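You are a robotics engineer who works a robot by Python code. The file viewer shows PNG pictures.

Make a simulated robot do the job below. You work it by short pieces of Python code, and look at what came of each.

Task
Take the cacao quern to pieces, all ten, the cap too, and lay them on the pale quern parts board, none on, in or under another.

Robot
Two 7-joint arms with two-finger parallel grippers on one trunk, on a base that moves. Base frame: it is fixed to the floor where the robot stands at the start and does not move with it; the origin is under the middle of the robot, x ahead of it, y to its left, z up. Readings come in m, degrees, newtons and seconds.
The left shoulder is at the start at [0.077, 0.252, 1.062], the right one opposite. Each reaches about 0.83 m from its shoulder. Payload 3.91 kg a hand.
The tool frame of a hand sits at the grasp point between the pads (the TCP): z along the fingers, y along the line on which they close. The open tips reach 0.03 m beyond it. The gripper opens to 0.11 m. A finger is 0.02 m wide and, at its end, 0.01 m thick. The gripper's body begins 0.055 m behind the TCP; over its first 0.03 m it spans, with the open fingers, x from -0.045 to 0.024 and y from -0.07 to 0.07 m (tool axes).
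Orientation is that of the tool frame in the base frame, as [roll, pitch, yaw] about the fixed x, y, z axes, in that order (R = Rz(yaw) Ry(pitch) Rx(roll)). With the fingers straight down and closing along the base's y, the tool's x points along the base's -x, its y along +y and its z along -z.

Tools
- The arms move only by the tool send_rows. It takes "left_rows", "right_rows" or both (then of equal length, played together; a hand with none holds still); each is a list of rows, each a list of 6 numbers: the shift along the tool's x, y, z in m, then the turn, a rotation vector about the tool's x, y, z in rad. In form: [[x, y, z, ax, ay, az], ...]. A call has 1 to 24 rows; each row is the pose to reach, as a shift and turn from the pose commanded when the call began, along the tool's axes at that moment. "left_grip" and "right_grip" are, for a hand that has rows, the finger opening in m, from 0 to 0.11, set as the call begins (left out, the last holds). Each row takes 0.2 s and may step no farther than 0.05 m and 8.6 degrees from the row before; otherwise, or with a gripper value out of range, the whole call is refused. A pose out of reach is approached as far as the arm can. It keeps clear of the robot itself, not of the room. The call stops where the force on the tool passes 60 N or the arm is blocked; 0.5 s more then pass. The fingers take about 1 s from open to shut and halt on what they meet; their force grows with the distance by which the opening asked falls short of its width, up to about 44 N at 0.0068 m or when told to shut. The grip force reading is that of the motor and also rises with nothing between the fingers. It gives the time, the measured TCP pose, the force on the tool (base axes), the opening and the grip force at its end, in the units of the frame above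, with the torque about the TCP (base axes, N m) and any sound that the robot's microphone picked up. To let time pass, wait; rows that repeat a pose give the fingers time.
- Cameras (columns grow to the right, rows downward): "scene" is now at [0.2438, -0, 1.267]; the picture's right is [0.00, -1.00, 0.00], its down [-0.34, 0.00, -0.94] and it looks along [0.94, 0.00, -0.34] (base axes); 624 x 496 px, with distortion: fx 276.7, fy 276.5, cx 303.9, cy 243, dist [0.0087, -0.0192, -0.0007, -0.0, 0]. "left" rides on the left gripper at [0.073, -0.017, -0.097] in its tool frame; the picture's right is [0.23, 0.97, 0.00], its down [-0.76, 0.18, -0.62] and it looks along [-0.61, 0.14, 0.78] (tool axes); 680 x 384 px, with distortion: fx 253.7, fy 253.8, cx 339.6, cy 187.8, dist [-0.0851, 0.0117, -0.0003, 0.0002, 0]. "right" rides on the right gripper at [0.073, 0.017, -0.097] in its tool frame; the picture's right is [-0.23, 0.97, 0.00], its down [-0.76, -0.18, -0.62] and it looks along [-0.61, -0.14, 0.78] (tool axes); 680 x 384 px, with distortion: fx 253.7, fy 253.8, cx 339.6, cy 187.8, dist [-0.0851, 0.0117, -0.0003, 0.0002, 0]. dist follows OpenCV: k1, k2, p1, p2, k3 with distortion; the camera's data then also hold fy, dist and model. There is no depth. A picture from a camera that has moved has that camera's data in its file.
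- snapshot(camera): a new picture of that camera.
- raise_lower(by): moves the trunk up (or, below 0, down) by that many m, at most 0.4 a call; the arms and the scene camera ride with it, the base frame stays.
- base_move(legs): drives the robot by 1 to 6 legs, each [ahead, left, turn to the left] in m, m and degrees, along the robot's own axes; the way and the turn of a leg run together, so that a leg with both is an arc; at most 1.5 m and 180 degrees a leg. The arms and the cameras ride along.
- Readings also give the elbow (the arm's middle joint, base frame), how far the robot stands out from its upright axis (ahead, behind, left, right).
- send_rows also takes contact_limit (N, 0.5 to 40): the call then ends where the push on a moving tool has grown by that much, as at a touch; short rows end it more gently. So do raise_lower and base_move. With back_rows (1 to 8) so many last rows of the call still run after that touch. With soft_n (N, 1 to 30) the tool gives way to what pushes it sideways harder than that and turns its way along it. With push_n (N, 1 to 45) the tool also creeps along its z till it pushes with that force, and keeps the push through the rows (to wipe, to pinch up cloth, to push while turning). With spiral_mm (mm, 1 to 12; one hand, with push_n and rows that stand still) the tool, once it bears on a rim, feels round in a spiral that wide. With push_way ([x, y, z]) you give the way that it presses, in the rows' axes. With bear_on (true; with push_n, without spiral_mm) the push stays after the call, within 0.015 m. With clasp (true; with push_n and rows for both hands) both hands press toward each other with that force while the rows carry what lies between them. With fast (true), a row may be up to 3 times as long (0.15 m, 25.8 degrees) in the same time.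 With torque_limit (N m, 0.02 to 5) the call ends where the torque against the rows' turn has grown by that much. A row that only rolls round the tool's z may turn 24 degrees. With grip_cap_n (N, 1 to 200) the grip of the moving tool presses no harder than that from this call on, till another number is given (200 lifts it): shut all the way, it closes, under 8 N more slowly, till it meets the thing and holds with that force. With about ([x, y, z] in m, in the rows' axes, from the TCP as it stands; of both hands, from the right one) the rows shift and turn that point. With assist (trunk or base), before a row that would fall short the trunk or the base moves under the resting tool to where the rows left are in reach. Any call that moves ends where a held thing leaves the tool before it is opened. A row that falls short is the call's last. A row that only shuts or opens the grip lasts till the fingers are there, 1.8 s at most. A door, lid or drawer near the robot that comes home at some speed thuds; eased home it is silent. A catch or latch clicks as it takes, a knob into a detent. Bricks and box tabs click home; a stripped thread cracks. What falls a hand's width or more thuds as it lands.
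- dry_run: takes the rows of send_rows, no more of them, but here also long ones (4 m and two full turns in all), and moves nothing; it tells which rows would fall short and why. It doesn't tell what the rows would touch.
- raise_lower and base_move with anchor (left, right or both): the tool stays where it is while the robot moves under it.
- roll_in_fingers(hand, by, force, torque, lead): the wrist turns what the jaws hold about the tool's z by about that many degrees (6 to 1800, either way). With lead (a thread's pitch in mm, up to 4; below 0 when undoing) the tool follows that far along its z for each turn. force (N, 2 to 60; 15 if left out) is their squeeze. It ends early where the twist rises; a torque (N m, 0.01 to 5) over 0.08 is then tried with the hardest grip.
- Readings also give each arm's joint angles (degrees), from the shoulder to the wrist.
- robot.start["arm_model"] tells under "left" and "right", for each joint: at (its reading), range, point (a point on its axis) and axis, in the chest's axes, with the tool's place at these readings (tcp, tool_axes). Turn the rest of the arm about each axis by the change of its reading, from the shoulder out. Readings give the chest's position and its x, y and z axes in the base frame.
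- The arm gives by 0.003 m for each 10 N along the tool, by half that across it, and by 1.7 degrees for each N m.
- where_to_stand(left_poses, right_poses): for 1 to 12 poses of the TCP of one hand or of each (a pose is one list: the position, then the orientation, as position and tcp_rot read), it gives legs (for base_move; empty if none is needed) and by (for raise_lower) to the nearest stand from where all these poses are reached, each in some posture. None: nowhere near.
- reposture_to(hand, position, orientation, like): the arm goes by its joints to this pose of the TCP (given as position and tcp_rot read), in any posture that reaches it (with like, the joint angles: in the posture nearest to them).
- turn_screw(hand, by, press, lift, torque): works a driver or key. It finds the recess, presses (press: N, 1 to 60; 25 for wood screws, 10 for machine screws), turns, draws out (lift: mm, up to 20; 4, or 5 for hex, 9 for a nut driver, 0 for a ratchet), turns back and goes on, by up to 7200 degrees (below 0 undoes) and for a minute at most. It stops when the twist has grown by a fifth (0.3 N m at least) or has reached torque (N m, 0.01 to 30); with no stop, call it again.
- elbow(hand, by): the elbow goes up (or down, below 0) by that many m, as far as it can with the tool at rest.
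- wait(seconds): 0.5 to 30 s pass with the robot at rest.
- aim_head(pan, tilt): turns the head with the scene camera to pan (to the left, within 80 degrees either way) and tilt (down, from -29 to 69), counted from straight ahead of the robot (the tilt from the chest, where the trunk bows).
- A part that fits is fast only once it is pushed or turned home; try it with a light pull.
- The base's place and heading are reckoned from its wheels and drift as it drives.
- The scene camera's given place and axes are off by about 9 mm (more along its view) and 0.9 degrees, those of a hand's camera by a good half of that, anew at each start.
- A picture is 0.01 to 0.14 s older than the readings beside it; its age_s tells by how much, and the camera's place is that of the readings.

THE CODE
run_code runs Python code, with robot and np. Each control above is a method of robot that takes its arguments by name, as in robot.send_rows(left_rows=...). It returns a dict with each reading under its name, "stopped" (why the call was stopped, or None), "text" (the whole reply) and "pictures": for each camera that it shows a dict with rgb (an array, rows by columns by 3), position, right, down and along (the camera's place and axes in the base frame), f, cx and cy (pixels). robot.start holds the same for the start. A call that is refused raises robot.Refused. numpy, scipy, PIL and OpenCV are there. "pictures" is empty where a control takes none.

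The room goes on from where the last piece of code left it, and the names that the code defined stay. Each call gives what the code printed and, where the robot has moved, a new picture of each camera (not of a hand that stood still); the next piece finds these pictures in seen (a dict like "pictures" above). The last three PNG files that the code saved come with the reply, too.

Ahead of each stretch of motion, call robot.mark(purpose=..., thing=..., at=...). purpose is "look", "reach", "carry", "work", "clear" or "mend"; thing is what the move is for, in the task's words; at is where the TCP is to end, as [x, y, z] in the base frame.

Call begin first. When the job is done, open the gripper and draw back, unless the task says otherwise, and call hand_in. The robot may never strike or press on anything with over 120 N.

Request:
begin()

```text
The code runs in /workdir/runs/start0.
time_s: 0.0
left_position: [0.4106, 0.3041, 1.2222]
left_tcp_rot: [-180.0, 0.0, -180.0]
left_force: [-0.6, 0.4, -1.4]
left_moment: [0.0, 0.01, -0.04]
left_grip_width: 0.11
left_grasp_force: 0.0
left_joint angles: [15.3, 136.7, 50.1, 92.5, -42.3, 106.6, -142.1]
left_elbow: [0.1719, 0.4608, 1.3027]
right_position: [0.3643, -0.0348, 1.2347]
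right_tcp_rot: [180.0, 0.1, 180.0]
right_force: [-0.5, 0.5, 0.2]
right_moment: [-0.02, -0.01, -0.07]
right_grip_width: 0.1099
right_grasp_force: 0.1
right_joint angles: [161.2, 13.8, -72.2, 85.6, -50.2, 115.2, -92.7]
right_elbow: [0.3293, -0.3005, 1.2775]
trunk travel left (down, up): [-0.325, 0.189]
robot x, y, heading: [-0.0, -0.001, 0.4]
stands out: [0.463, 0.311, 0.544, 0.375]
chest position: [0.0607, 0.0, 1.0727]
chest axes: [[0.8457, 0.0, -0.5337], [0.0, 1.0, 0.0], [0.5337, 0.0, 0.8457]]
head pan, tilt: [0.0, 20.1]
at 0 s; pictures: scene, right, left
```

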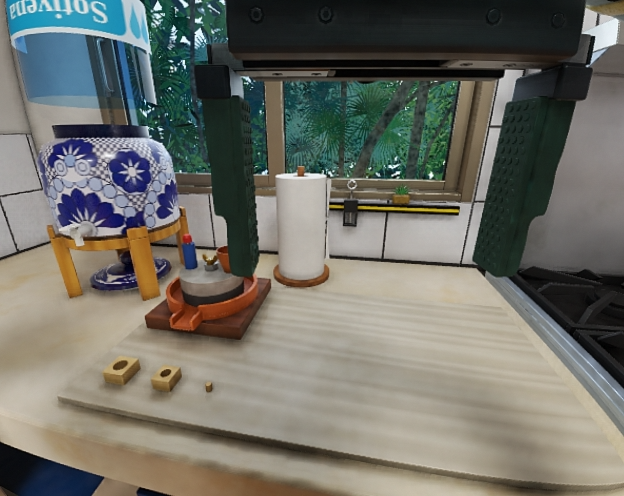

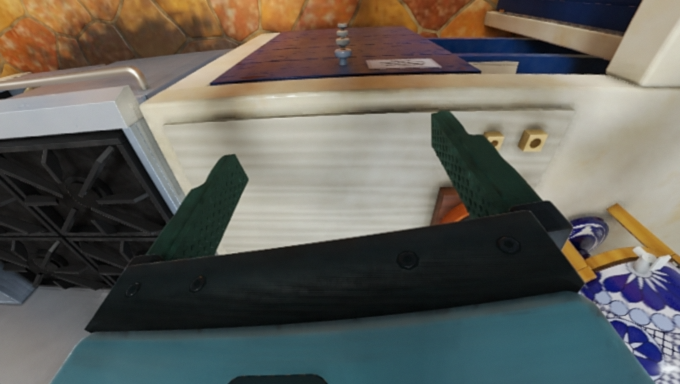

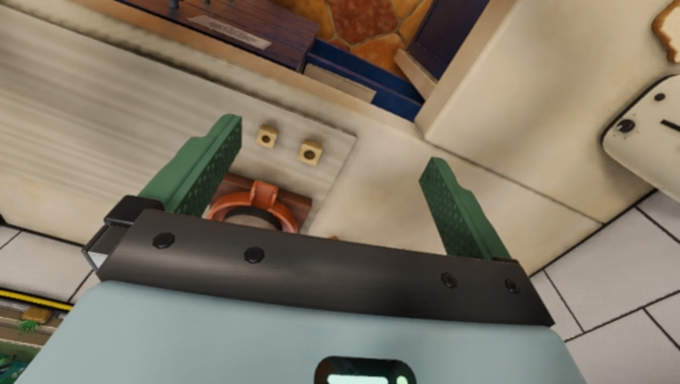

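```python
import numpy as np, cv2
from PIL import Image
print(robot.start.keys())
P=robot.start['pictures']
for k,v in P.items():
    print(k,{a:(b if a!='rgb' else b.shape) for a,b in v.items()})
print(robot.start['arm_model'])
def crop(p,box,name,s=6):
    im=Image.fromarray(p['rgb']).crop(box)
    im=im.resize((im.width*s,im.height*s),Image.BICUBIC); im.save(name)
crop(P['scene'],(130,220,290,350),'a.png',7)
crop(P['scene'],(80,330,240,420),'b.png',7)
crop(P['left'],(190,100,370,250),'c.png',6)
print(robot.start['text'])
```

```text
dict_keys(['stopped', 'text', 'time_s', 'left_position', 'left_tcp_rot', 'left_force', 'left_moment', 'left_grip_width', 'left_grasp_force', 'left_joint angles', 'left_elbow', 'right_position', 'right_tcp_rot', 'right_force', 'right_moment', 'right_grip_width', 'right_grasp_force', 'right_joint angles', 'right_elbow', 'trunk travel left (down, up)', 'robot x, y, heading', 'stands out', 'chest position', 'chest axes', 'head pan, tilt', 'pictures', 'arm_model'])
scene {'position': array([ 0.2438, -0.    ,  1.267 ]), 'right': array([ 0., -1.,  0.]), 'down': array([-0.3429,  0.    , -0.9394]), 'along': array([ 0.9394,  0.    , -0.3429]), 'f': 276.7, 'cx': 303.9, 'cy': 243.0, 'fy': 276.5, 'dist': array([ 0.0087, -0.0192, -0.0007, -0.    ,  0.    ]), 'model': 'radial', 'age_s': 0.034, 'rgb': (496, 624, 3)}
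right {'position': array([ 0.2899, -0.0179,  1.3318]), 'right': array([2.286e-01, 9.735e-01, 7.000e-04]), 'down': array([ 0.7606, -0.1791,  0.624 ]), 'along': array([ 0.6076, -0.1421, -0.7815]), 'f': 253.7, 'cx': 339.6, 'cy': 187.8, 'fy': 253.8, 'dist': array([-0.0851,  0.0117, -0.0003,  0.0002,  0.    ]), 'model': 'radial', 'age_s': 0.037, 'rgb': (384, 680, 3)}
left {'position': array([0.3381, 0.2871, 1.3203]), 'right': array([-2.285e-01,  9.736e-01, -4.000e-04]), 'down': array([0.7608, 0.1788, 0.6239]), 'along': array([ 0.6074,  0.1422, -0.7815]), 'f': 253.7, 'cx': 339.6, 'cy': 187.8, 'fy': 253.8, 'dist': array([-0.0851,  0.0117, -0.0003,  0.0002,  0.    ]), 'model': 'radial', 'age_s': 0.04, 'rgb': (384, 680, 3)}
{'left': {'at': [15.25, 136.72, 50.12, 92.46, -42.3, 106.55, -142.13], 'range': [[-66.0, 170.0], [-23.0, 147.0], [-147.0, 147.0], [2.0, 144.0], [-164.0, 164.0], [-115.0, 115.0], [-172.0, 172.0]], 'point': [[0.02, 0.182, 0.0], [0.02, 0.252, 0.0], [0.0009, 0.3205, 0.0701], [-0.0293, 0.4634, 0.254], [0.0135, 0.4255, 0.3394], [0.1154, 0.3027, 0.4743], [0.1448, 0.3027, 0.4278]], 'axis': [[0.0, -1.0, 0.0], [0.9648, 0.0, 0.263], [0.1915, -0.6856, -0.7023], [0.856, 0.4667, -0.2222], [-0.4879, 0.5876, -0.6455], [0.5182, 0.7901, 0.3274], [-0.5343, 0.0001, 0.8453]], 'slides': [False, False, False, False, False, False, False], 'tcp': [0.217, 0.3027, 0.3136], 'tool_axes': [[-0.8453, -0.0011, -0.5343], [-0.0009, 1.0, -0.0007], [0.5343, -0.0001, -0.8453]]}, 'right': {'at': [161.23, 13.83, -72.25, 85.65, -50.17, 115.16, -92.7], 'range': [[-66.0, 170.0], [-23.0, 147.0], [-147.0, 147.0], [2.0, 144.0], [-164.0, 164.0], [-115.0, 115.0], [-172.0, 172.0]], 'point': [[0.02, -0.182, 0.0], [0.02, -0.252, 0.0], [0.0512, -0.2759, 0.0918], [0.1175, -0.3038, 0.3154], [0.1086, -0.2242, 0.3798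], [0.0687, -0.0354, 0.4597], [0.0981, -0.0354, 0.4132]], 'axis': [[0.0, -1.0, 0.0], [0.9468, 0.0, -0.3218], [0.3125, -0.2391, 0.9193], [-0.9252, -0.2961, 0.2375], [-0.1911, 0.904, 0.3825], [-0.8444, 0.0473, -0.5336], [0.5343, 0.0003, -0.8453]], 'slides': [False, False, False, False, False, False, False], 'tcp': [0.1702, -0.0353, 0.2991], 'tool_axes': [[-0.8453, 0.0002, -0.5343], [0.0, 1.0, 0.0003], [0.5343, 0.0003, -0.8453]]}}
time_s: 0.0
left_position: [0.4106, 0.3041, 1.2222]
left_tcp_rot: [-180.0, 0.0, -180.0]
left_force: [-0.6, 0.4, -1.4]
left_moment: [0.0, 0.01, -0.04]
left_grip_width: 0.11
left_grasp_force: 0.0
left_joint angles: [15.3, 136.7, 50.1, 92.5, -42.3, 106.6, -142.1]
left_elbow: [0.1719, 0.4608, 1.3027]
right_position: [0.3643, -0.0348, 1.2347]
right_tcp_rot: [180.0, 0.1, 180.0]
right_force: [-0.5, 0.5, 0.2]
right_moment: [-0.02, -0.01, -0.07]
right_grip_width: 0.1099
right_grasp_force: 0.1
right_joint angles: [161.2, 13.8, -72.2, 85.6, -50.2, 115.2, -92.7]
right_elbow: [0.3293, -0.3005, 1.2775]
trunk travel left (down, up): [-0.325, 0.189]
robot x, y, heading: [-0.0, -0.001, 0.4]
stands out: [0.463, 0.311, 0.544, 0.375]
chest position: [0.0607, 0.0, 1.0727]
chest axes: [[0.8457, 0.0, -0.5337], [0.0, 1.0, 0.0], [0.5337, 0.0, 0.8457]]
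head pan, tilt: [0.0, 20.1]
at 0 s; pictures: a.png, b.png, c.png
```

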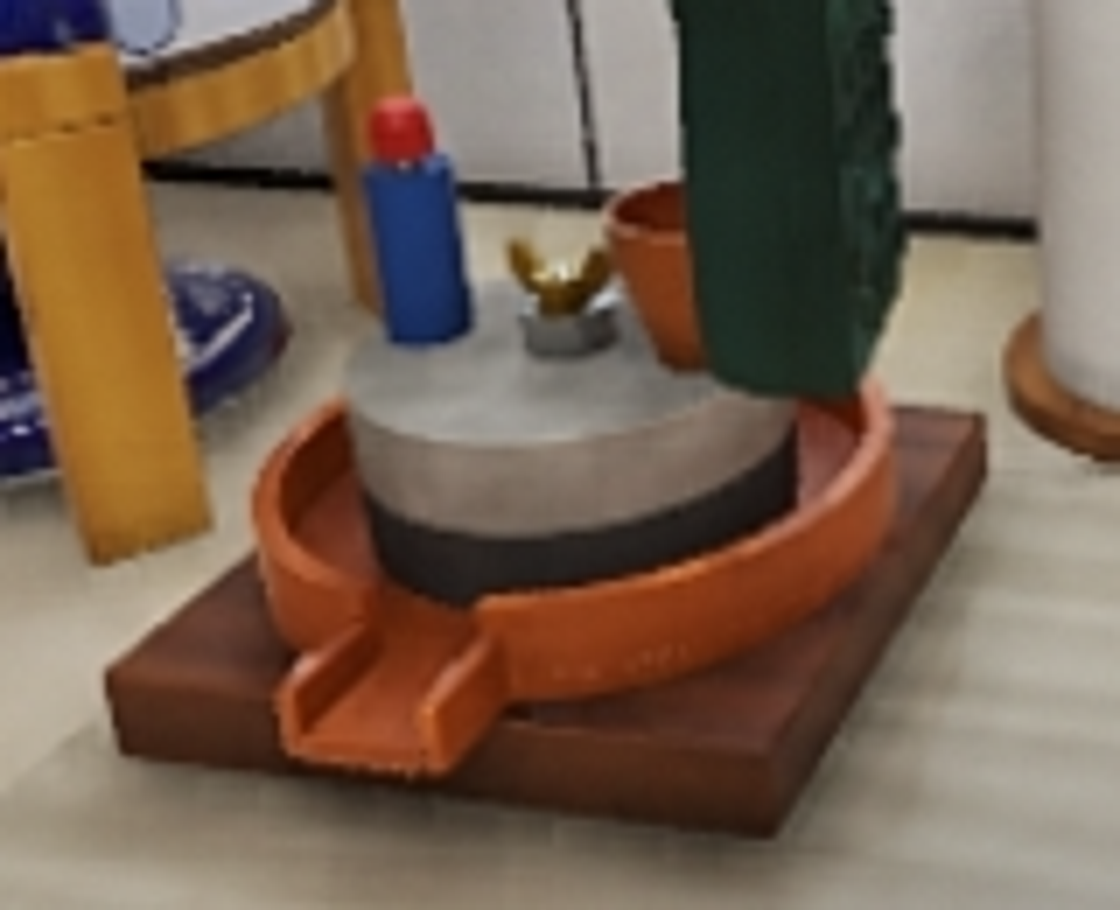

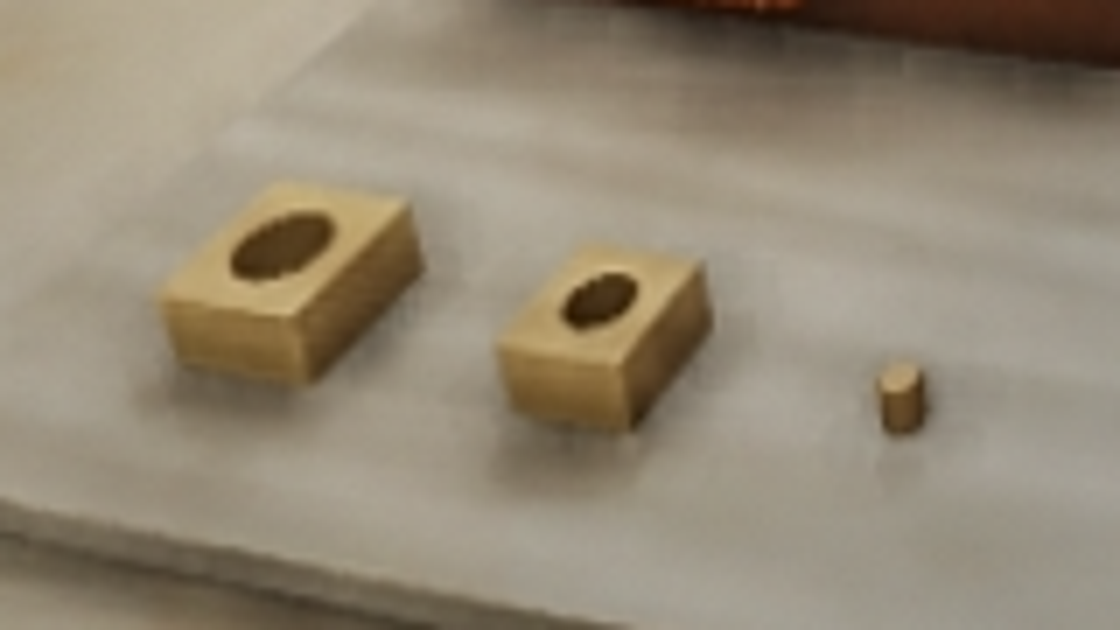

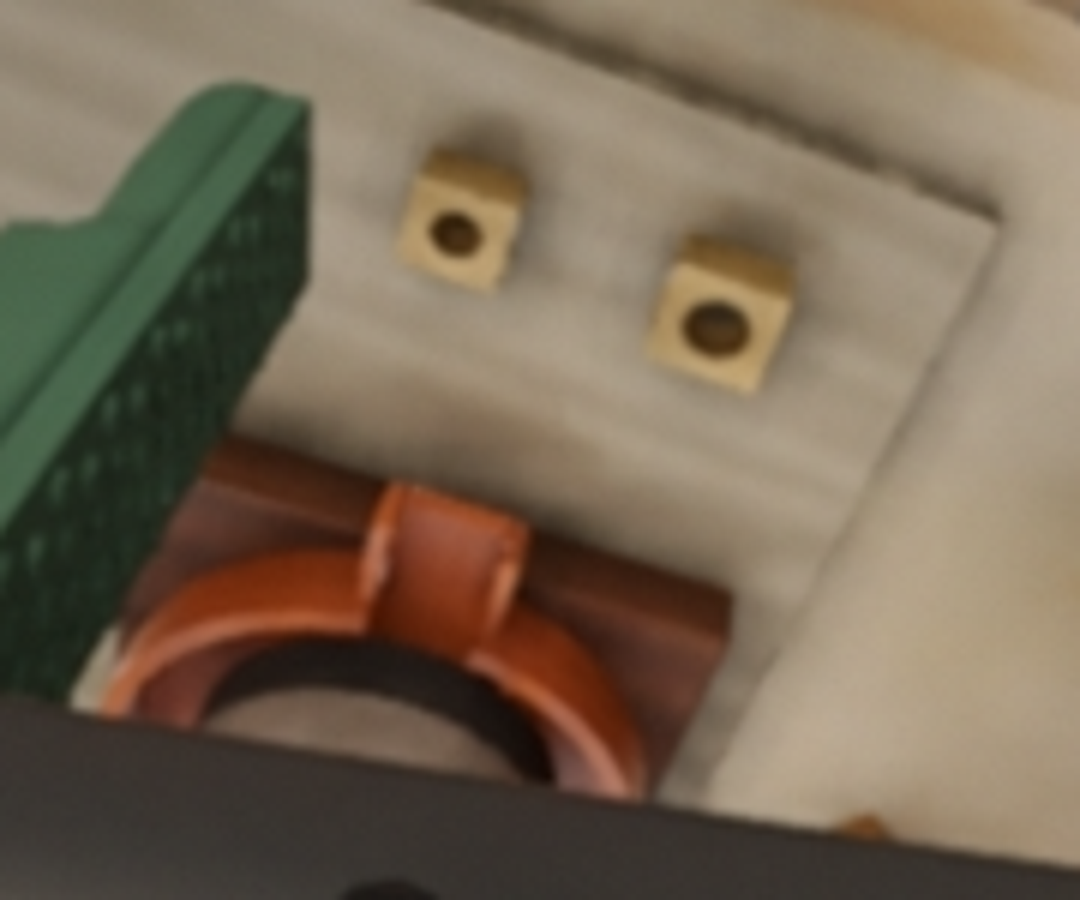

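```python
from scipy.spatial.transform import Rotation as Rot
def Kof(p): return np.array([[p['f'],0,p['cx']],[0,p.get('fy',p['f']),p['cy']],[0,0,1.]])
def Rof(p):
    R=np.stack([p['right'],p['down'],p['along']],1)
    u,s,vt=np.linalg.svd(R); return u@vt
def ray(p,uv):
    x=cv2.undistortPointsIter(np.array([[uv]],float),Kof(p),np.array(p['dist'],float),None,None,(3,100,1e-10))[0,0]
    d=Rof(p)@np.array([x[0],x[1],1.]); return np.array(p['position'],float),d/np.linalg.norm(d)
def onz(p,uv,z):
    o,d=ray(p,uv); return o+d*(z-o[2])/d[2]
def proj(p,X):
    X=np.atleast_2d(np.array(X,float)); Y=(X-p['position'])@Rof(p)
    return cv2.projectPoints(Y,np.zeros(3),np.zeros(3),Kof(p),np.array(p['dist'],float))[0][:,0]
def tri(*obs):
    A=np.zeros((3,3));b=np.zeros(3);rs=[]
    for p,uv in obs:
        o,d=ray(p,uv);M=np.eye(3)-np.outer(d,d);A+=M;b+=M@o;rs.append((o,M))
    X=np.linalg.solve(A,b); return X,[round(float(np.linalg.norm(M@(X-o))),4) for o,M in rs]
np.set_printoptions(precision=4,suppress=True,linewidth=150)
S0,L0,R0=P['scene'],P['left'],P['right']
crop(R0,(420,90,600,240),'a.png',6)
crop(S0,(0,230,624,496),'b.png',2)
crop(R0,(140,10,480,140),'c.png',4)
# blocks
print(tri((S0,(80+283/7,330+246/7)),(L0,(190+717/6,100+328/6))))
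print(tri((S0,(80+601/7,330+300/7)),(L0,(190+457/6,100+234/6))))
print('board corner',tri((S0,(57.5,397)),(L0,(190+998/6,100+222/6))))
print('base corner',tri((S0,(130+108/7,220+675/7)),(L0,(190+728/6,100+645/6))))
```

```text
(array([0.5787, 0.287 , 0.939 ]), [0.0039, 0.0039])
(array([0.5657, 0.21  , 0.9372]), [0.0039, 0.0039])
board corner (array([0.5374, 0.3619, 0.917 ]), [0.0037, 0.0037])
base corner (array([0.6977, 0.31  , 0.9452]), [0.0042, 0.0042])
at 0 s; pictures: a.png, b.png, c.png
```

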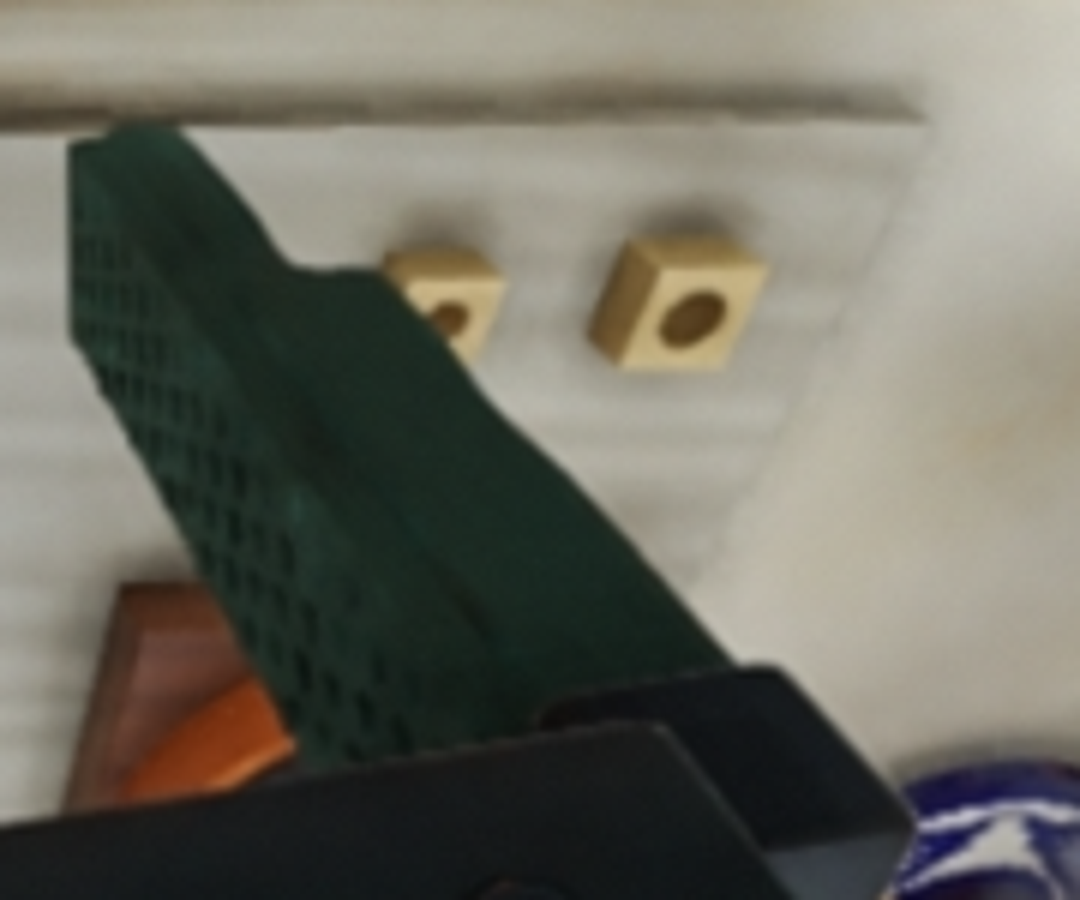

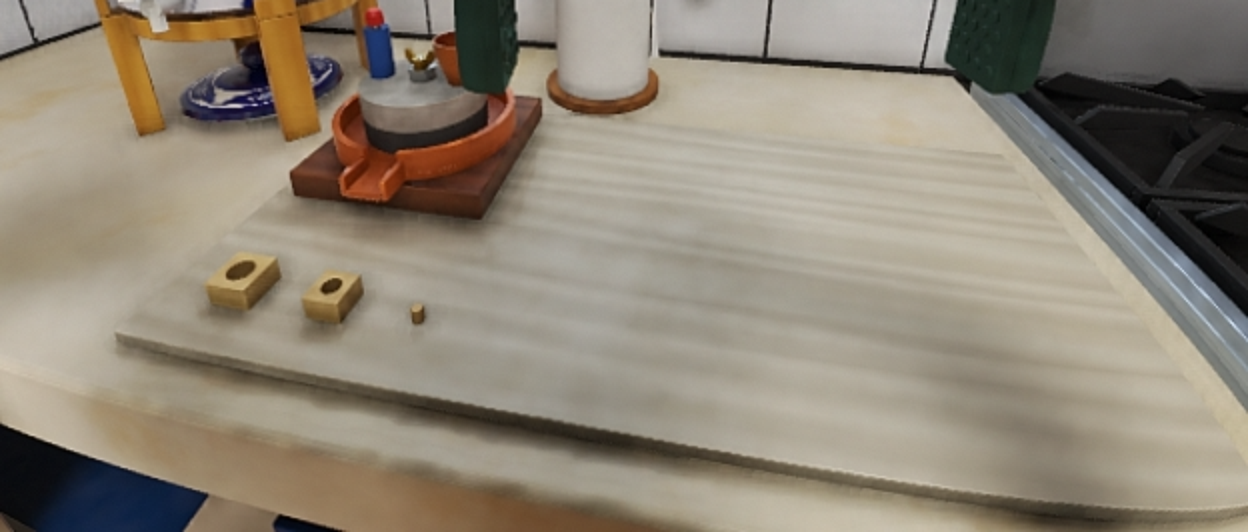

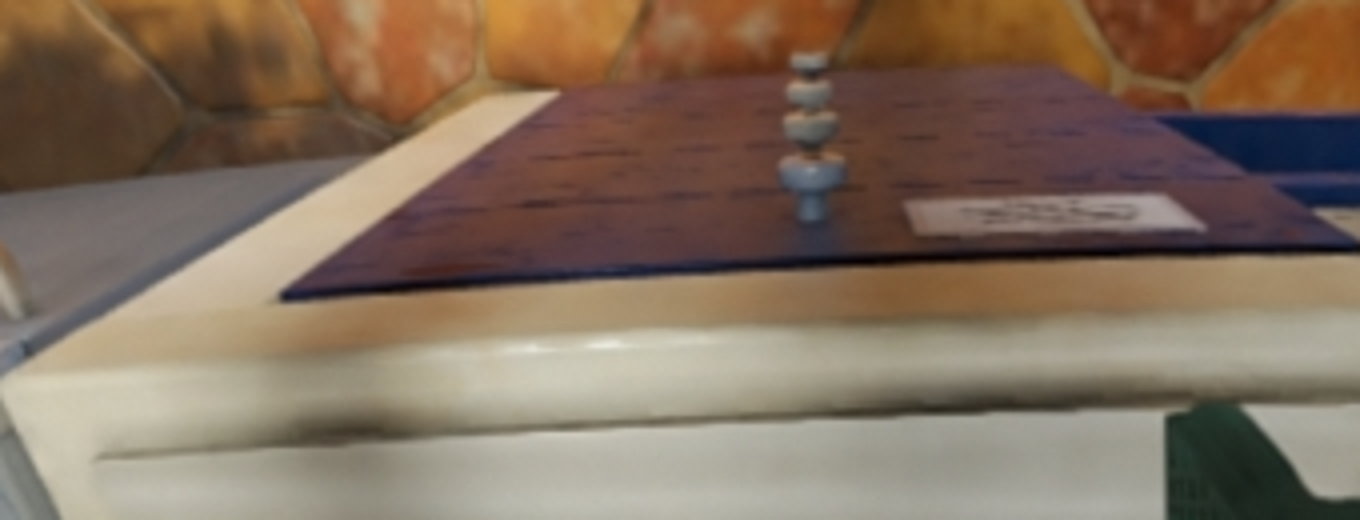

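```python
print('blockA',tri((S0,(80+283/7,330+246/7)),(L0,(190+717/6,100+328/6)),(R0,(420+693/6,90+320/6))))
print('blockA LR',tri((L0,(190+717/6,100+328/6)),(R0,(420+693/6,90+320/6))))
print('corner LR',tri((L0,(190+998/6,100+222/6)),(R0,(420+928/6,90+122/6))))
zb=0.915
print('FL',onz(S0,(57.5,397),zb),onz(L0,(190+998/6,100+222/6),zb),onz(R0,(420+928/6,90+122/6),zb))
print('FR',onz(R0,(164.5,124.5),zb))
print('BR',onz(S0,(502,307),zb))
for uv in [(120,755),(775,838),(985,470)]:
    print('base bottom',onz(S0,(130+uv[0]/7,220+uv[1]/7),zb))
for uv in [(108,675),(775,745),(985,413)]:
    print('base top',onz(S0,(130+uv[0]/7,220+uv[1]/7),zb+0.025))
print('stub',onz(S0,(80+902/7,330+425/7),zb))
print('towel',onz(S0,(301,277),zb))
print('legs',onz(S0,(151,298),zb-0.01),onz(S0,(74,296),zb-0.01),onz(S0,(185,265),zb-0.01))
for z in [0.99,1.0,1.01,1.02]:
    print(z,'nut base',onz(S0,(130+568/7,220+338/7),z),'handle base',onz(S0,(130+430/7,220+328/7),z),'stone L/R',onz(S0,(130+345/7,220+370/7),z),onz(S0,(130+570/7,220+445/7),z))
```

```text
blockA (array([0.5797, 0.2868, 0.9366]), [0.0046, 0.0036, 0.0022])
blockA LR (array([0.5809, 0.2883, 0.9307]), [0.0011, 0.0011])
corner LR (array([0.5377, 0.364 , 0.9113]), [0.0013, 0.0013])
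FL [0.5434 0.3639 0.915 ] [0.5345 0.3634 0.915 ] [0.5371 0.361  0.915 ]
FR [ 0.3972 -0.3707  0.915 ]
BR [ 0.7832 -0.4499  0.915 ]
base bottom [0.7087 0.3158 0.915 ]
base bottom [0.6734 0.1197 0.915 ]
base bottom [0.8756 0.0856 0.915 ]
base top [0.7118 0.316  0.94  ]
base top [0.6802 0.1192 0.94  ]
base top [0.8727 0.0843 0.94  ]
stub [0.5587 0.1431 0.915 ]
towel [0.9327 0.008  0.915 ]
legs [0.8389 0.3773 0.905 ] [0.8468 0.5762 0.905 ] [1.0343 0.3721 0.905 ]
0.99 nut base [0.8303 0.2164 0.99  ] handle base [0.8382 0.2653 0.99  ] stone L/R [0.8063 0.2805 0.99  ] [0.7561 0.1924 0.99  ]
1.0 nut base [0.8092 0.2086 1.    ] handle base [0.8167 0.2558 1.    ] stone L/R [0.7859 0.2704 1.    ] [0.7376 0.1855 1.    ]
1.01 nut base [0.788  0.2008 1.01  ] handle base [0.7953 0.2462 1.01  ] stone L/R [0.7656 0.2602 1.01  ] [0.7191 0.1786 1.01  ]
1.02 nut base [0.7668 0.193  1.02  ] handle base [0.7738 0.2366 1.02  ] stone L/R [0.7453 0.2501 1.02  ] [0.7006 0.1716 1.02  ]
at 0 s; pictures: none, as the robot has not moved
```

```python
for nm,uv in [('counter FR',(141,106)),('mid',(340,88)),('left corner',(612,78))]:
    print(nm,onz(R0,uv,0.90))
for nm,uv in [('inner corner',(423,138)),('left counter edge',(520,5)),('front',(100,12))]:
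    print(nm,onz(L0,uv,0.90))
print('knob',onz(R0,(343,52),0.78),onz(R0,(343,60),0.78))
def wts(**k):
    try: 
        r=robot.where_to_stand(**k); print(r['text'])
    except robot.Refused as e: print('REF',e)
dn=[180,0,180]
wts(left_poses=[[0.785,0.2,1.05]+dn,[0.785,0.2,1.15]+dn,[0.785,0.2,0.95]+dn,[0.57,0.2,0.94]+dn])
wts(left_poses=[[0.785,0.25,1.05]+dn,[0.785,0.2,1.15]+dn,[0.785,0.2,0.95]+dn,[0.57,0.2,0.94]+dn,[0.65,-0.1,0.94]+dn],right_poses=[[0.785,0.13,1.0]+dn,[0.785,0.13,1.12]+dn,[0.7,-0.3,0.94]+dn,[0.5,-0.3,0.94]+dn])
```

```text
counter FR [ 0.3574 -0.405   0.9   ]
mid [ 0.4177 -0.0469  0.9   ]
left corner [0.4948 0.4278 0.9   ]
inner corner [0.5146 0.487  0.9   ]
left counter edge [0.2822 0.5375 0.9   ]
front [ 0.4234 -0.0557  0.9   ]
knob [ 0.385  -0.0329  0.78  ] [ 0.3997 -0.0363  0.78  ]
legs: [[0.15, 0.15, 0.0], [0.0, 0.0, -30.0]]
by: 0.1
legs: None
by: None
at 0 s; pictures: scene
```

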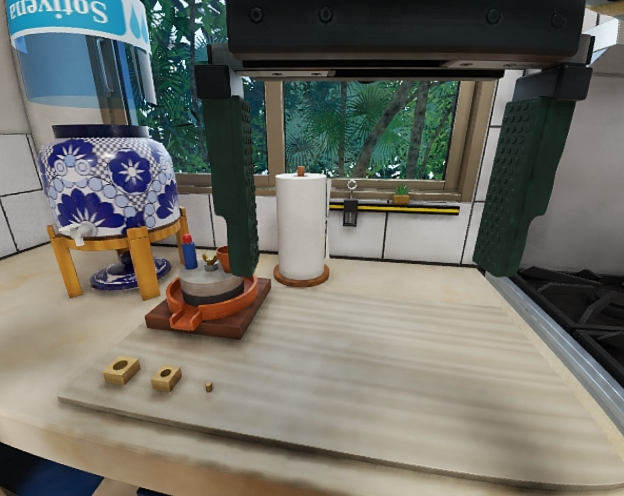

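```python
AM=robot.start['arm_model']
def fk(hand,q,full=False):
    m=AM[hand]; dq=np.radians(np.array(q)-np.array(m['at']))
    R=np.eye(3);t=np.zeros(3);pts=[];axs=[]
    for i in range(7):
        a=np.array(m['axis'][i]);a=a/np.linalg.norm(a);p=np.array(m['point'][i])
        pts.append(R@p+t);axs.append(R@a)
        Ri=Rot.from_rotvec(a*dq[i]).as_matrix()
        t=R@(p-Ri@p)+t;R=R@Ri
    T=np.array(m['tool_axes']).T
    return (R@np.array(m['tcp'])+t,R@T,np.array(pts),np.array(axs)) if full else (R@np.array(m['tcp'])+t,R@T)
st=robot.start
C=np.array(st['chest axes']).T;c=np.array(st['chest position'])
for h in ['left','right']:
    p,R,pts,axs=fk(h,st[h+'_joint angles'],True)
    print(h,C@p+c,'\n',C@R,'\n',(C@pts.T).T+c)
print(np.array(st['chest axes']))
for x in [0.70,0.75,0.8,0.85,0.9,0.95]:
    print(x,end=' ');wts(left_poses=[[x,0.2,1.03]+dn])
for x in [0.70,0.75,0.8,0.85,0.9]:
    print(x,end=' R ');wts(right_poses=[[x,0.2,1.03]+dn])
```

```text
left [0.4112 0.3029 1.2222] 
 [[-1.     -0.0016  0.0003]
 [-0.0015  1.      0.0006]
 [-0.0003  0.0006 -1.    ]] 
 [[0.0776 0.182  1.062 ]
 [0.0776 0.252  1.062 ]
 [0.0988 0.3205 1.1315]
 [0.1713 0.4635 1.3031]
 [0.253  0.4256 1.3525]
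 [0.4112 0.3028 1.4123]
 [0.4112 0.3028 1.3573]]
right [ 0.3644 -0.0352  1.2349] 
 [[-1.      0.      0.0006]
 [ 0.0001  1.      0.0005]
 [-0.0006  0.0004 -1.    ]] 
 [[ 0.0776 -0.182   1.062 ]
 [ 0.0776 -0.252   1.062 ]
 [ 0.153  -0.2758  1.123 ]
 [ 0.3285 -0.3036  1.2766]
 [ 0.3554 -0.2241  1.3359]
 [ 0.3643 -0.0354  1.4249]
 [ 0.3643 -0.0353  1.3699]]
[[ 0.8457  0.     -0.5337]
 [ 0.      1.      0.    ]
 [ 0.5337  0.      0.8457]]
0.7 legs: [[0.075, 0.0, 0.0], [0.0, 0.0, -15.0]]
by: 0.0
0.75 legs: [[0.075, 0.0, 0.0], [0.0, 0.0, -30.0]]
by: 0.0
0.8 legs: [[0.15, 0.15, 0.0], [0.0, 0.0, -30.0]]
by: 0.0
0.85 legs: [[0.15, 0.15, 0.0], [0.0, 0.0, -60.0]]
by: 0.0
0.9 legs: [[0.15, 0.15, 0.0], [0.0, 0.0, -60.0]]
by: 0.0
0.95 legs: [[0.15, 0.15, 0.0], [0.0, 0.0, -60.0]]
by: 0.1
0.7 R legs: [[0.15, 0.15, 0.0], [0.0, 0.0, 15.0]]
by: 0.0
0.75 R legs: [[0.15, 0.15, 0.0], [0.0, 0.0, 30.0]]
by: 0.0
0.8 R legs: [[0.15, 0.225, 0.0], [0.0, 0.0, 30.0]]
by: 0.0
0.85 R legs: [[0.15, 0.15, 0.0], [0.0, 0.0, 60.0]]
by: 0.0
0.9 R legs: [[0.15, 0.225, 0.0], [0.0, 0.0, 60.0]]
by: 0.0
at 0 s; pictures: scene
```

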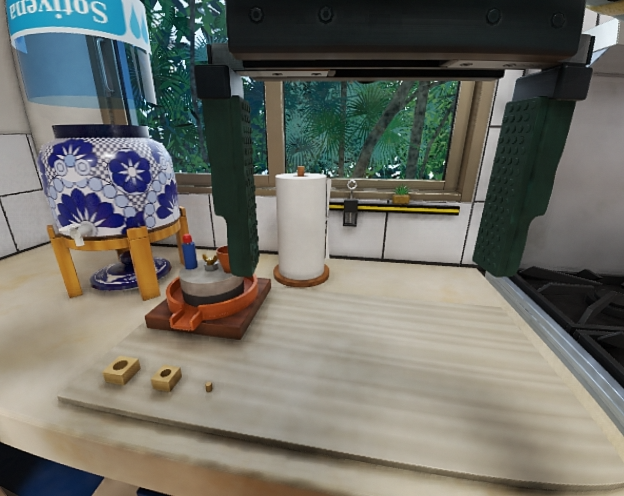

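```python
def show(r,keys=None):
    for k,v in r.items():
        if k in('pictures','text','arm_model'): continue
        if keys is None or any(s in k for s in keys): print(k,v)
robot.mark(purpose="reach",thing="cacao quern",at=[0.635,0.295,1.222])
r=robot.base_move(legs=[[0.117,0.173,-20]])
print(r['text'])
```

```text
time_s: 2.3
left_position: [0.6358, 0.287, 1.2241]
left_tcp_rot: [-180.0, 0.0, 159.4]
left_force: [-0.8, 0.4, -0.3]
left_moment: [-0.01, -0.02, 0.02]
left_grip_width: 0.11
left_grasp_force: 0.0
left_joint angles: [15.2, 136.7, 50.1, 92.5, -42.3, 106.6, -142.1]
left_elbow: [0.4673, 0.5229, 1.3018]
right_position: [0.4738, -0.0125, 1.2352]
right_tcp_rot: [179.9, 0.0, 159.4]
right_force: [-0.1, 0.7, 0.0]
right_moment: [0.03, -0.03, -0.05]
right_grip_width: 0.1099
right_grasp_force: 0.1
right_joint angles: [161.2, 13.8, -72.2, 85.6, -50.2, 115.2, -92.7]
right_elbow: [0.3477, -0.2518, 1.2776]
trunk travel left (down, up): [-0.325, 0.189]
robot x, y, heading: [0.1478, 0.1505, -20.7]
stands out: [0.462, 0.312, 0.543, 0.376]
chest position: [0.2009, 0.1292, 1.0732]
chest axes: [[0.7924, -0.2967, -0.533], [0.3511, 0.9363, 0.0008], [0.4989, -0.1878, 0.8461]]
head pan, tilt: [0.0, 20.0]
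at 2 s; pictures: scene, right, left
```

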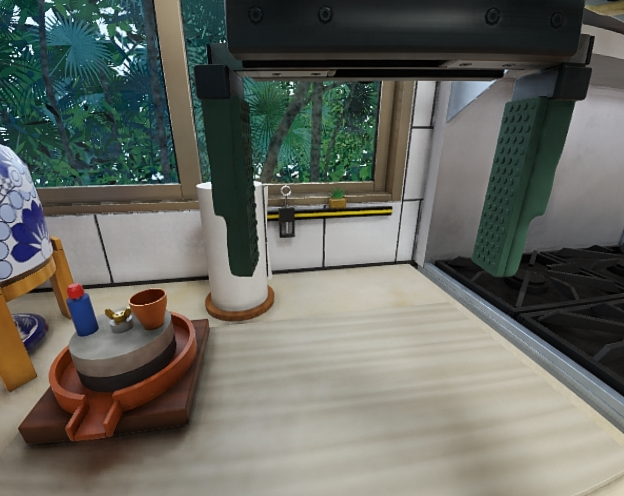

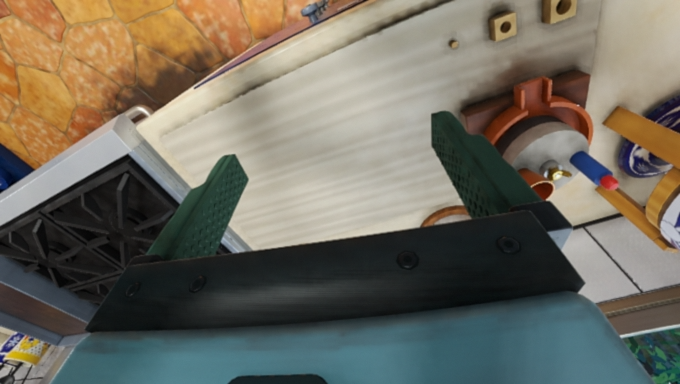

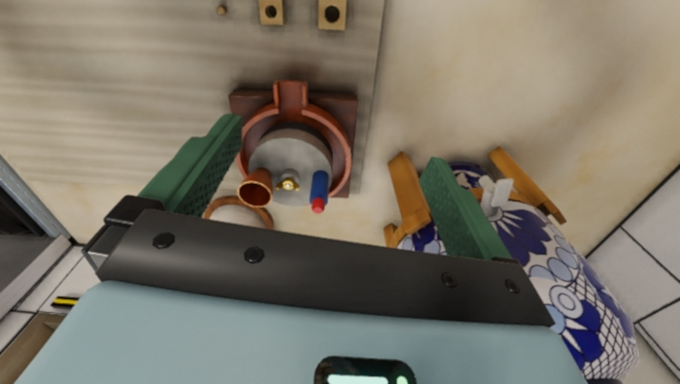

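```python
S1,L1,R1=seen['scene'],seen['left'],seen['right']
crop(S1,(10,270,220,450),'a.png',6)
crop(L1,(215,70,375,225),'b.png',7)
crop(R1,(450,60,640,215),'c.png',6)
```

```text
at 2 s; pictures: a.png, b.png, c.png
```

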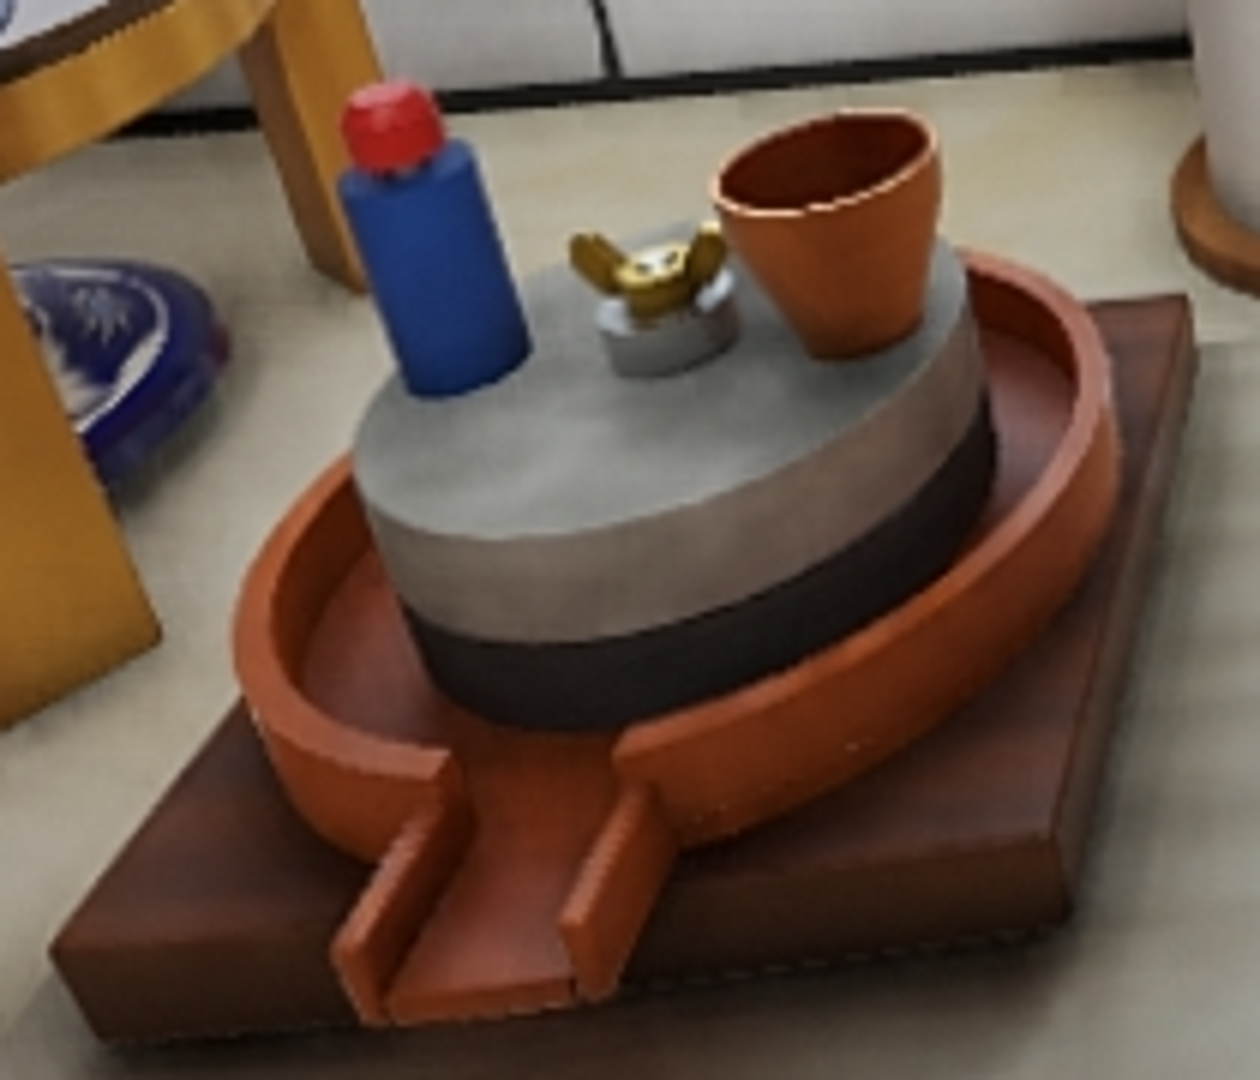

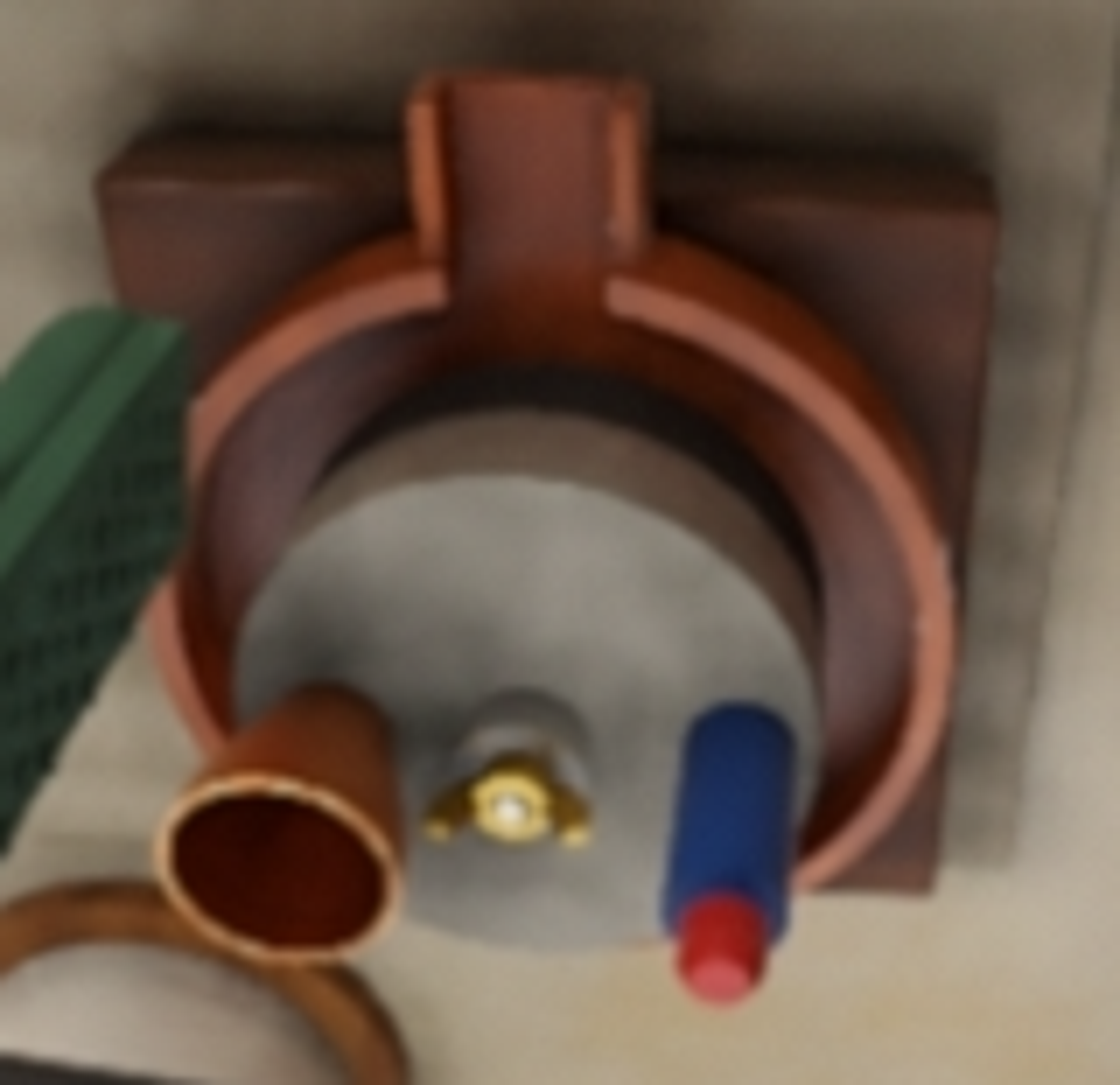

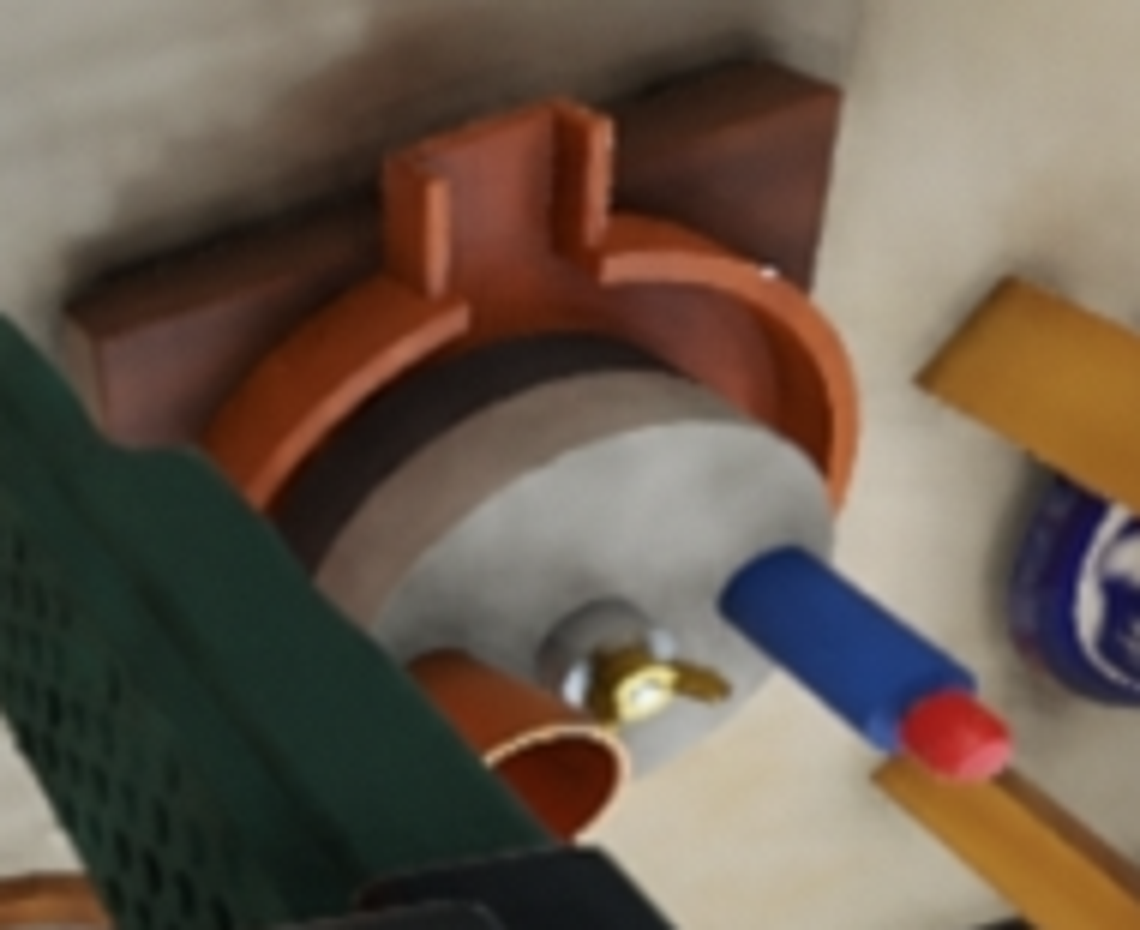

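```python
s1=lambda x,y:(10+x/6-0.5,270+y/6-0.5)
l1=lambda x,y:(215+x/7-0.5,70+y/7-0.5)
r1=lambda x,y:(450+x/6-0.5,60+y/6-0.5)
F={'captop':[(S1,s1(393,98)),(L1,l1(718,975)),(R1,r1(985,745))],
'nut':[(S1,s1(655,262)),(L1,l1(510,808)),(R1,r1(645,693))],
'hop':[(S1,s1(826,163)),(L1,l1(278,868))],
'pFL':[(S1,s1(52,948)),(L1,l1(997,212)),(R1,r1(840,92))],
'pFR':[(S1,s1(1058,835)),(L1,l1(98,185)),(R1,r1(100,340))],
'wingL':[(S1,s1(585,240)),(L1,l1(575,835)),(R1,r1(722,690))],
'wingR':[(S1,s1(712,230)),(L1,l1(438,826))],
'rimL':[(S1,s1(443,765)),(L1,l1(610,295)),(R1,r1(603,268))],
'rimR':[(S1,s1(622,745)),(L1,l1(443,285)),(R1,r1(465,318))],
}
for k,o in F.items():
    print(k,tri(*o),'LR',tri(*o[1:]) if len(o)==3 else '')
crop(L1,(200,0,400,60),'a.png',6)
crop(R1,(430,0,620,70),'b.png',6)
```

```text
captop (array([0.784 , 0.2378, 1.0836]), [0.0057, 0.0023, 0.004]) LR (array([0.7848, 0.2398, 1.0796]), [0.0012, 0.0012])
nut (array([0.7765, 0.1924, 1.0354]), [0.0049, 0.0021, 0.0038]) LR (array([0.779 , 0.1928, 1.0295]), [0.0006, 0.0006])
hop (array([0.7681, 0.1519, 1.0609]), [0.0032, 0.0032]) LR 
pFL (array([0.6968, 0.3046, 0.95  ]), [0.005, 0.0025, 0.0038]) LR (array([0.6977, 0.3071, 0.943 ]), [0.0003, 0.0003])
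pFR (array([0.6638, 0.1143, 0.9453]), [0.0055, 0.0016, 0.0056]) LR (array([0.664 , 0.1141, 0.9386]), [0.0023, 0.0023])
wingL (array([0.7793, 0.2065, 1.0427]), [0.0051, 0.002, 0.0041]) LR (array([0.7814, 0.2074, 1.0371]), [0.0011, 0.0011])
wingR (array([0.7739, 0.1797, 1.0452]), [0.0033, 0.0033]) LR 
rimL (array([0.6924, 0.2256, 0.9782]), [0.0049, 0.0016, 0.0046]) LR (array([0.6933, 0.2267, 0.9717]), [0.0015, 0.0015])
rimR (array([0.6864, 0.1921, 0.9778]), [0.0049, 0.002, 0.0042]) LR (array([0.6874, 0.1925, 0.971 ]), [0.0007, 0.0007])
at 2 s; pictures: a.png, b.png
```

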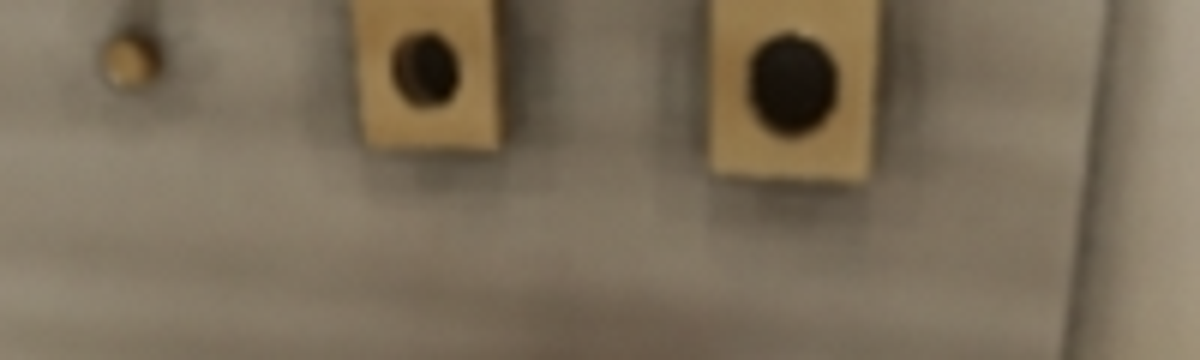

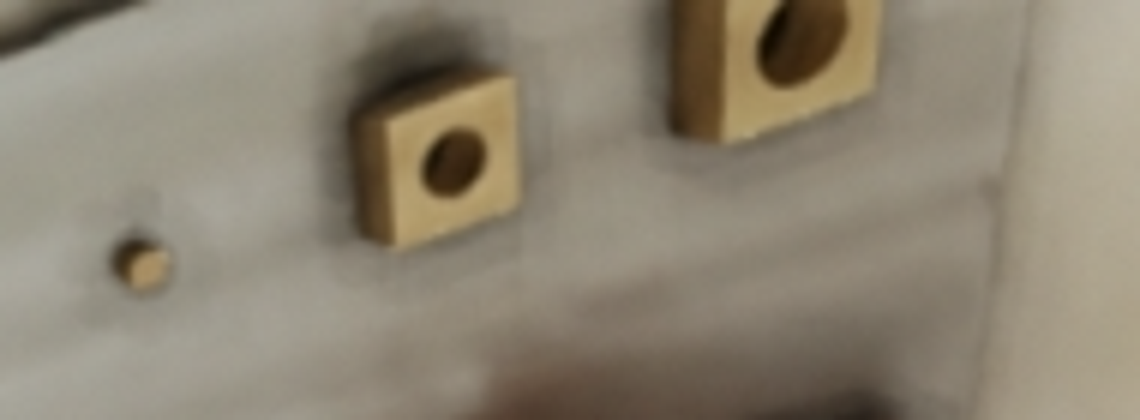

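```python
from scipy.optimize import least_squares
def circ(c,r,n=90):
    a=np.linspace(0,2*np.pi,n);return np.stack([c[0]+r*np.cos(a),c[1]+r*np.sin(a),np.full(n,c[2])],1)
def overlay(p,box,s,name,circles=[],pts=[],lines=[]):
    im=np.array(Image.fromarray(p['rgb']).crop(box).resize(((box[2]-box[0])*s,(box[3]-box[1])*s),Image.BICUBIC)).copy()
    f=lambda X:((proj(p,X)+0.5-np.array(box[:2]))*s).round().astype(np.int32)
    for c,r in circles: cv2.polylines(im,[f(circ(c,r))],True,(0,255,0),1)
    for X in pts: cv2.drawMarker(im,tuple(int(v) for v in f(X)[0]),(0,255,255),cv2.MARKER_CROSS,12,1)
    for Ln in lines:
        Ln=np.array(Ln,float);Q=np.concatenate([np.linspace(Ln[i],Ln[i+1],12) for i in range(len(Ln)-1)])
        cv2.polylines(im,[f(Q)],False,(255,255,0),1)
    Image.fromarray(im).save(name)
def fitcirc(p,uvs,z):
    X=np.array([onz(p,uv,z) for uv in uvs])[:,:2]
    r=least_squares(lambda v:np.linalg.norm(X-v[:2],axis=1)-v[2],[*X.mean(0),0.05]);return r.x,np.abs(r.fun).max()
topL=[l1(*q) for q in [(500,474),(400,487),(300,545),(240,640),(620,497),(720,555),(795,650),(820,760),(560,950),(660,938),(450,930)]]
topR=[r1(*q) for q in [(700,422),(600,440),(500,490),(420,560),(375,630),(790,440),(830,510),(760,700),(680,755)]]
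topS=[s1(*q) for q in [(357,465),(400,520),(500,540),(620,525),(750,480),(880,400),(960,310),(380,395),(540,275)]]
for z in [0.995,1.0,1.005,1.01,1.015]:
    print(z,fitcirc(L1,topL,z),fitcirc(R1,topR,z),fitcirc(S1,topS,z))
rimL=[l1(*q) for q in [(400,272),(300,310),(200,400),(155,630),(200,745),(700,295),(820,370),(910,480),(950,620),(920,770),(820,880)]]
print('tray',fitcirc(L1,rimL,0.971))
hopL=[l1(*q) for q in [(155,850),(190,790),(260,772),(350,800),(402,880),(370,945),(300,965),(200,930)]]
for z in [1.05,1.055,1.06]: print('hop',z,fitcirc(L1,hopL,z))
```

```text
0.995 (array([0.7856, 0.1897, 0.066 ]), np.float64(0.0008314202450458441)) (array([0.79  , 0.1982, 0.0678]), np.float64(0.002460699379185513)) (array([0.8106, 0.2021, 0.0674]), np.float64(0.001475213903565531))
1.0 (array([0.7822, 0.1913, 0.065 ]), np.float64(0.0008187190500368174)) (array([0.7843, 0.1957, 0.0668]), np.float64(0.002424114494044713)) (array([0.8026, 0.1996, 0.0661]), np.float64(0.0014481258775076583))
1.005 (array([0.7788, 0.193 , 0.064 ]), np.float64(0.0008060178545540725)) (array([0.7787, 0.1932, 0.0658]), np.float64(0.0023875296078468278)) (array([0.7946, 0.197 , 0.0649]), np.float64(0.0014210378514168676))
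1.01 (array([0.7754, 0.1946, 0.063 ]), np.float64(0.0007933166593238616)) (array([0.773 , 0.1907, 0.0648]), np.float64(0.002350944721804804)) (array([0.7865, 0.1944, 0.0637]), np.float64(0.0013939498256709745))
1.015 (array([0.772 , 0.1963, 0.062 ]), np.float64(0.0007806154641794294)) (array([0.7674, 0.1882, 0.0637]), np.float64(0.002314359836928931)) (array([0.7785, 0.1919, 0.0624]), np.float64(0.0013668617997056737))
tray (array([0.7777, 0.1933, 0.0944]), np.float64(0.0006294758951300161))
hop 1.05 (array([0.7745, 0.1488, 0.0253]), np.float64(0.0005594721425669046))
hop 1.055 (array([0.7706, 0.1516, 0.0248]), np.float64(0.0005491990590376951))
hop 1.06 (array([0.7667, 0.1543, 0.0244]), np.float64(0.0005389259754714527))
at 2 s; pictures: none, as the robot has not moved
```

```python
cq=np.array([0.7788,0.193]);ch=np.array([0.7855,0.2395]);cf=np.array([0.7725,0.150])
M=[((*cq,1.005),0.064),((*cq,0.977),0.064),((*cq,0.949),0.064),((*cq,0.971),0.0944),((*cq,0.940),0.0944),((*ch,1.005),0.013),((*ch,1.062),0.013),((*ch,1.064),0.009),((*ch,1.079),0.007),((*cf,1.053),0.025),((*cf,1.005),0.012),((*cq,1.005),0.015),((*cq,1.016),0.015),((*cq,1.029),0.008)]
overlay(L1,(215,70,375,225),7,'a.png',M)
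overlay(R1,(450,60,640,215),6,'b.png',M)
```

```text
at 2 s; pictures: a.png, b.png
```

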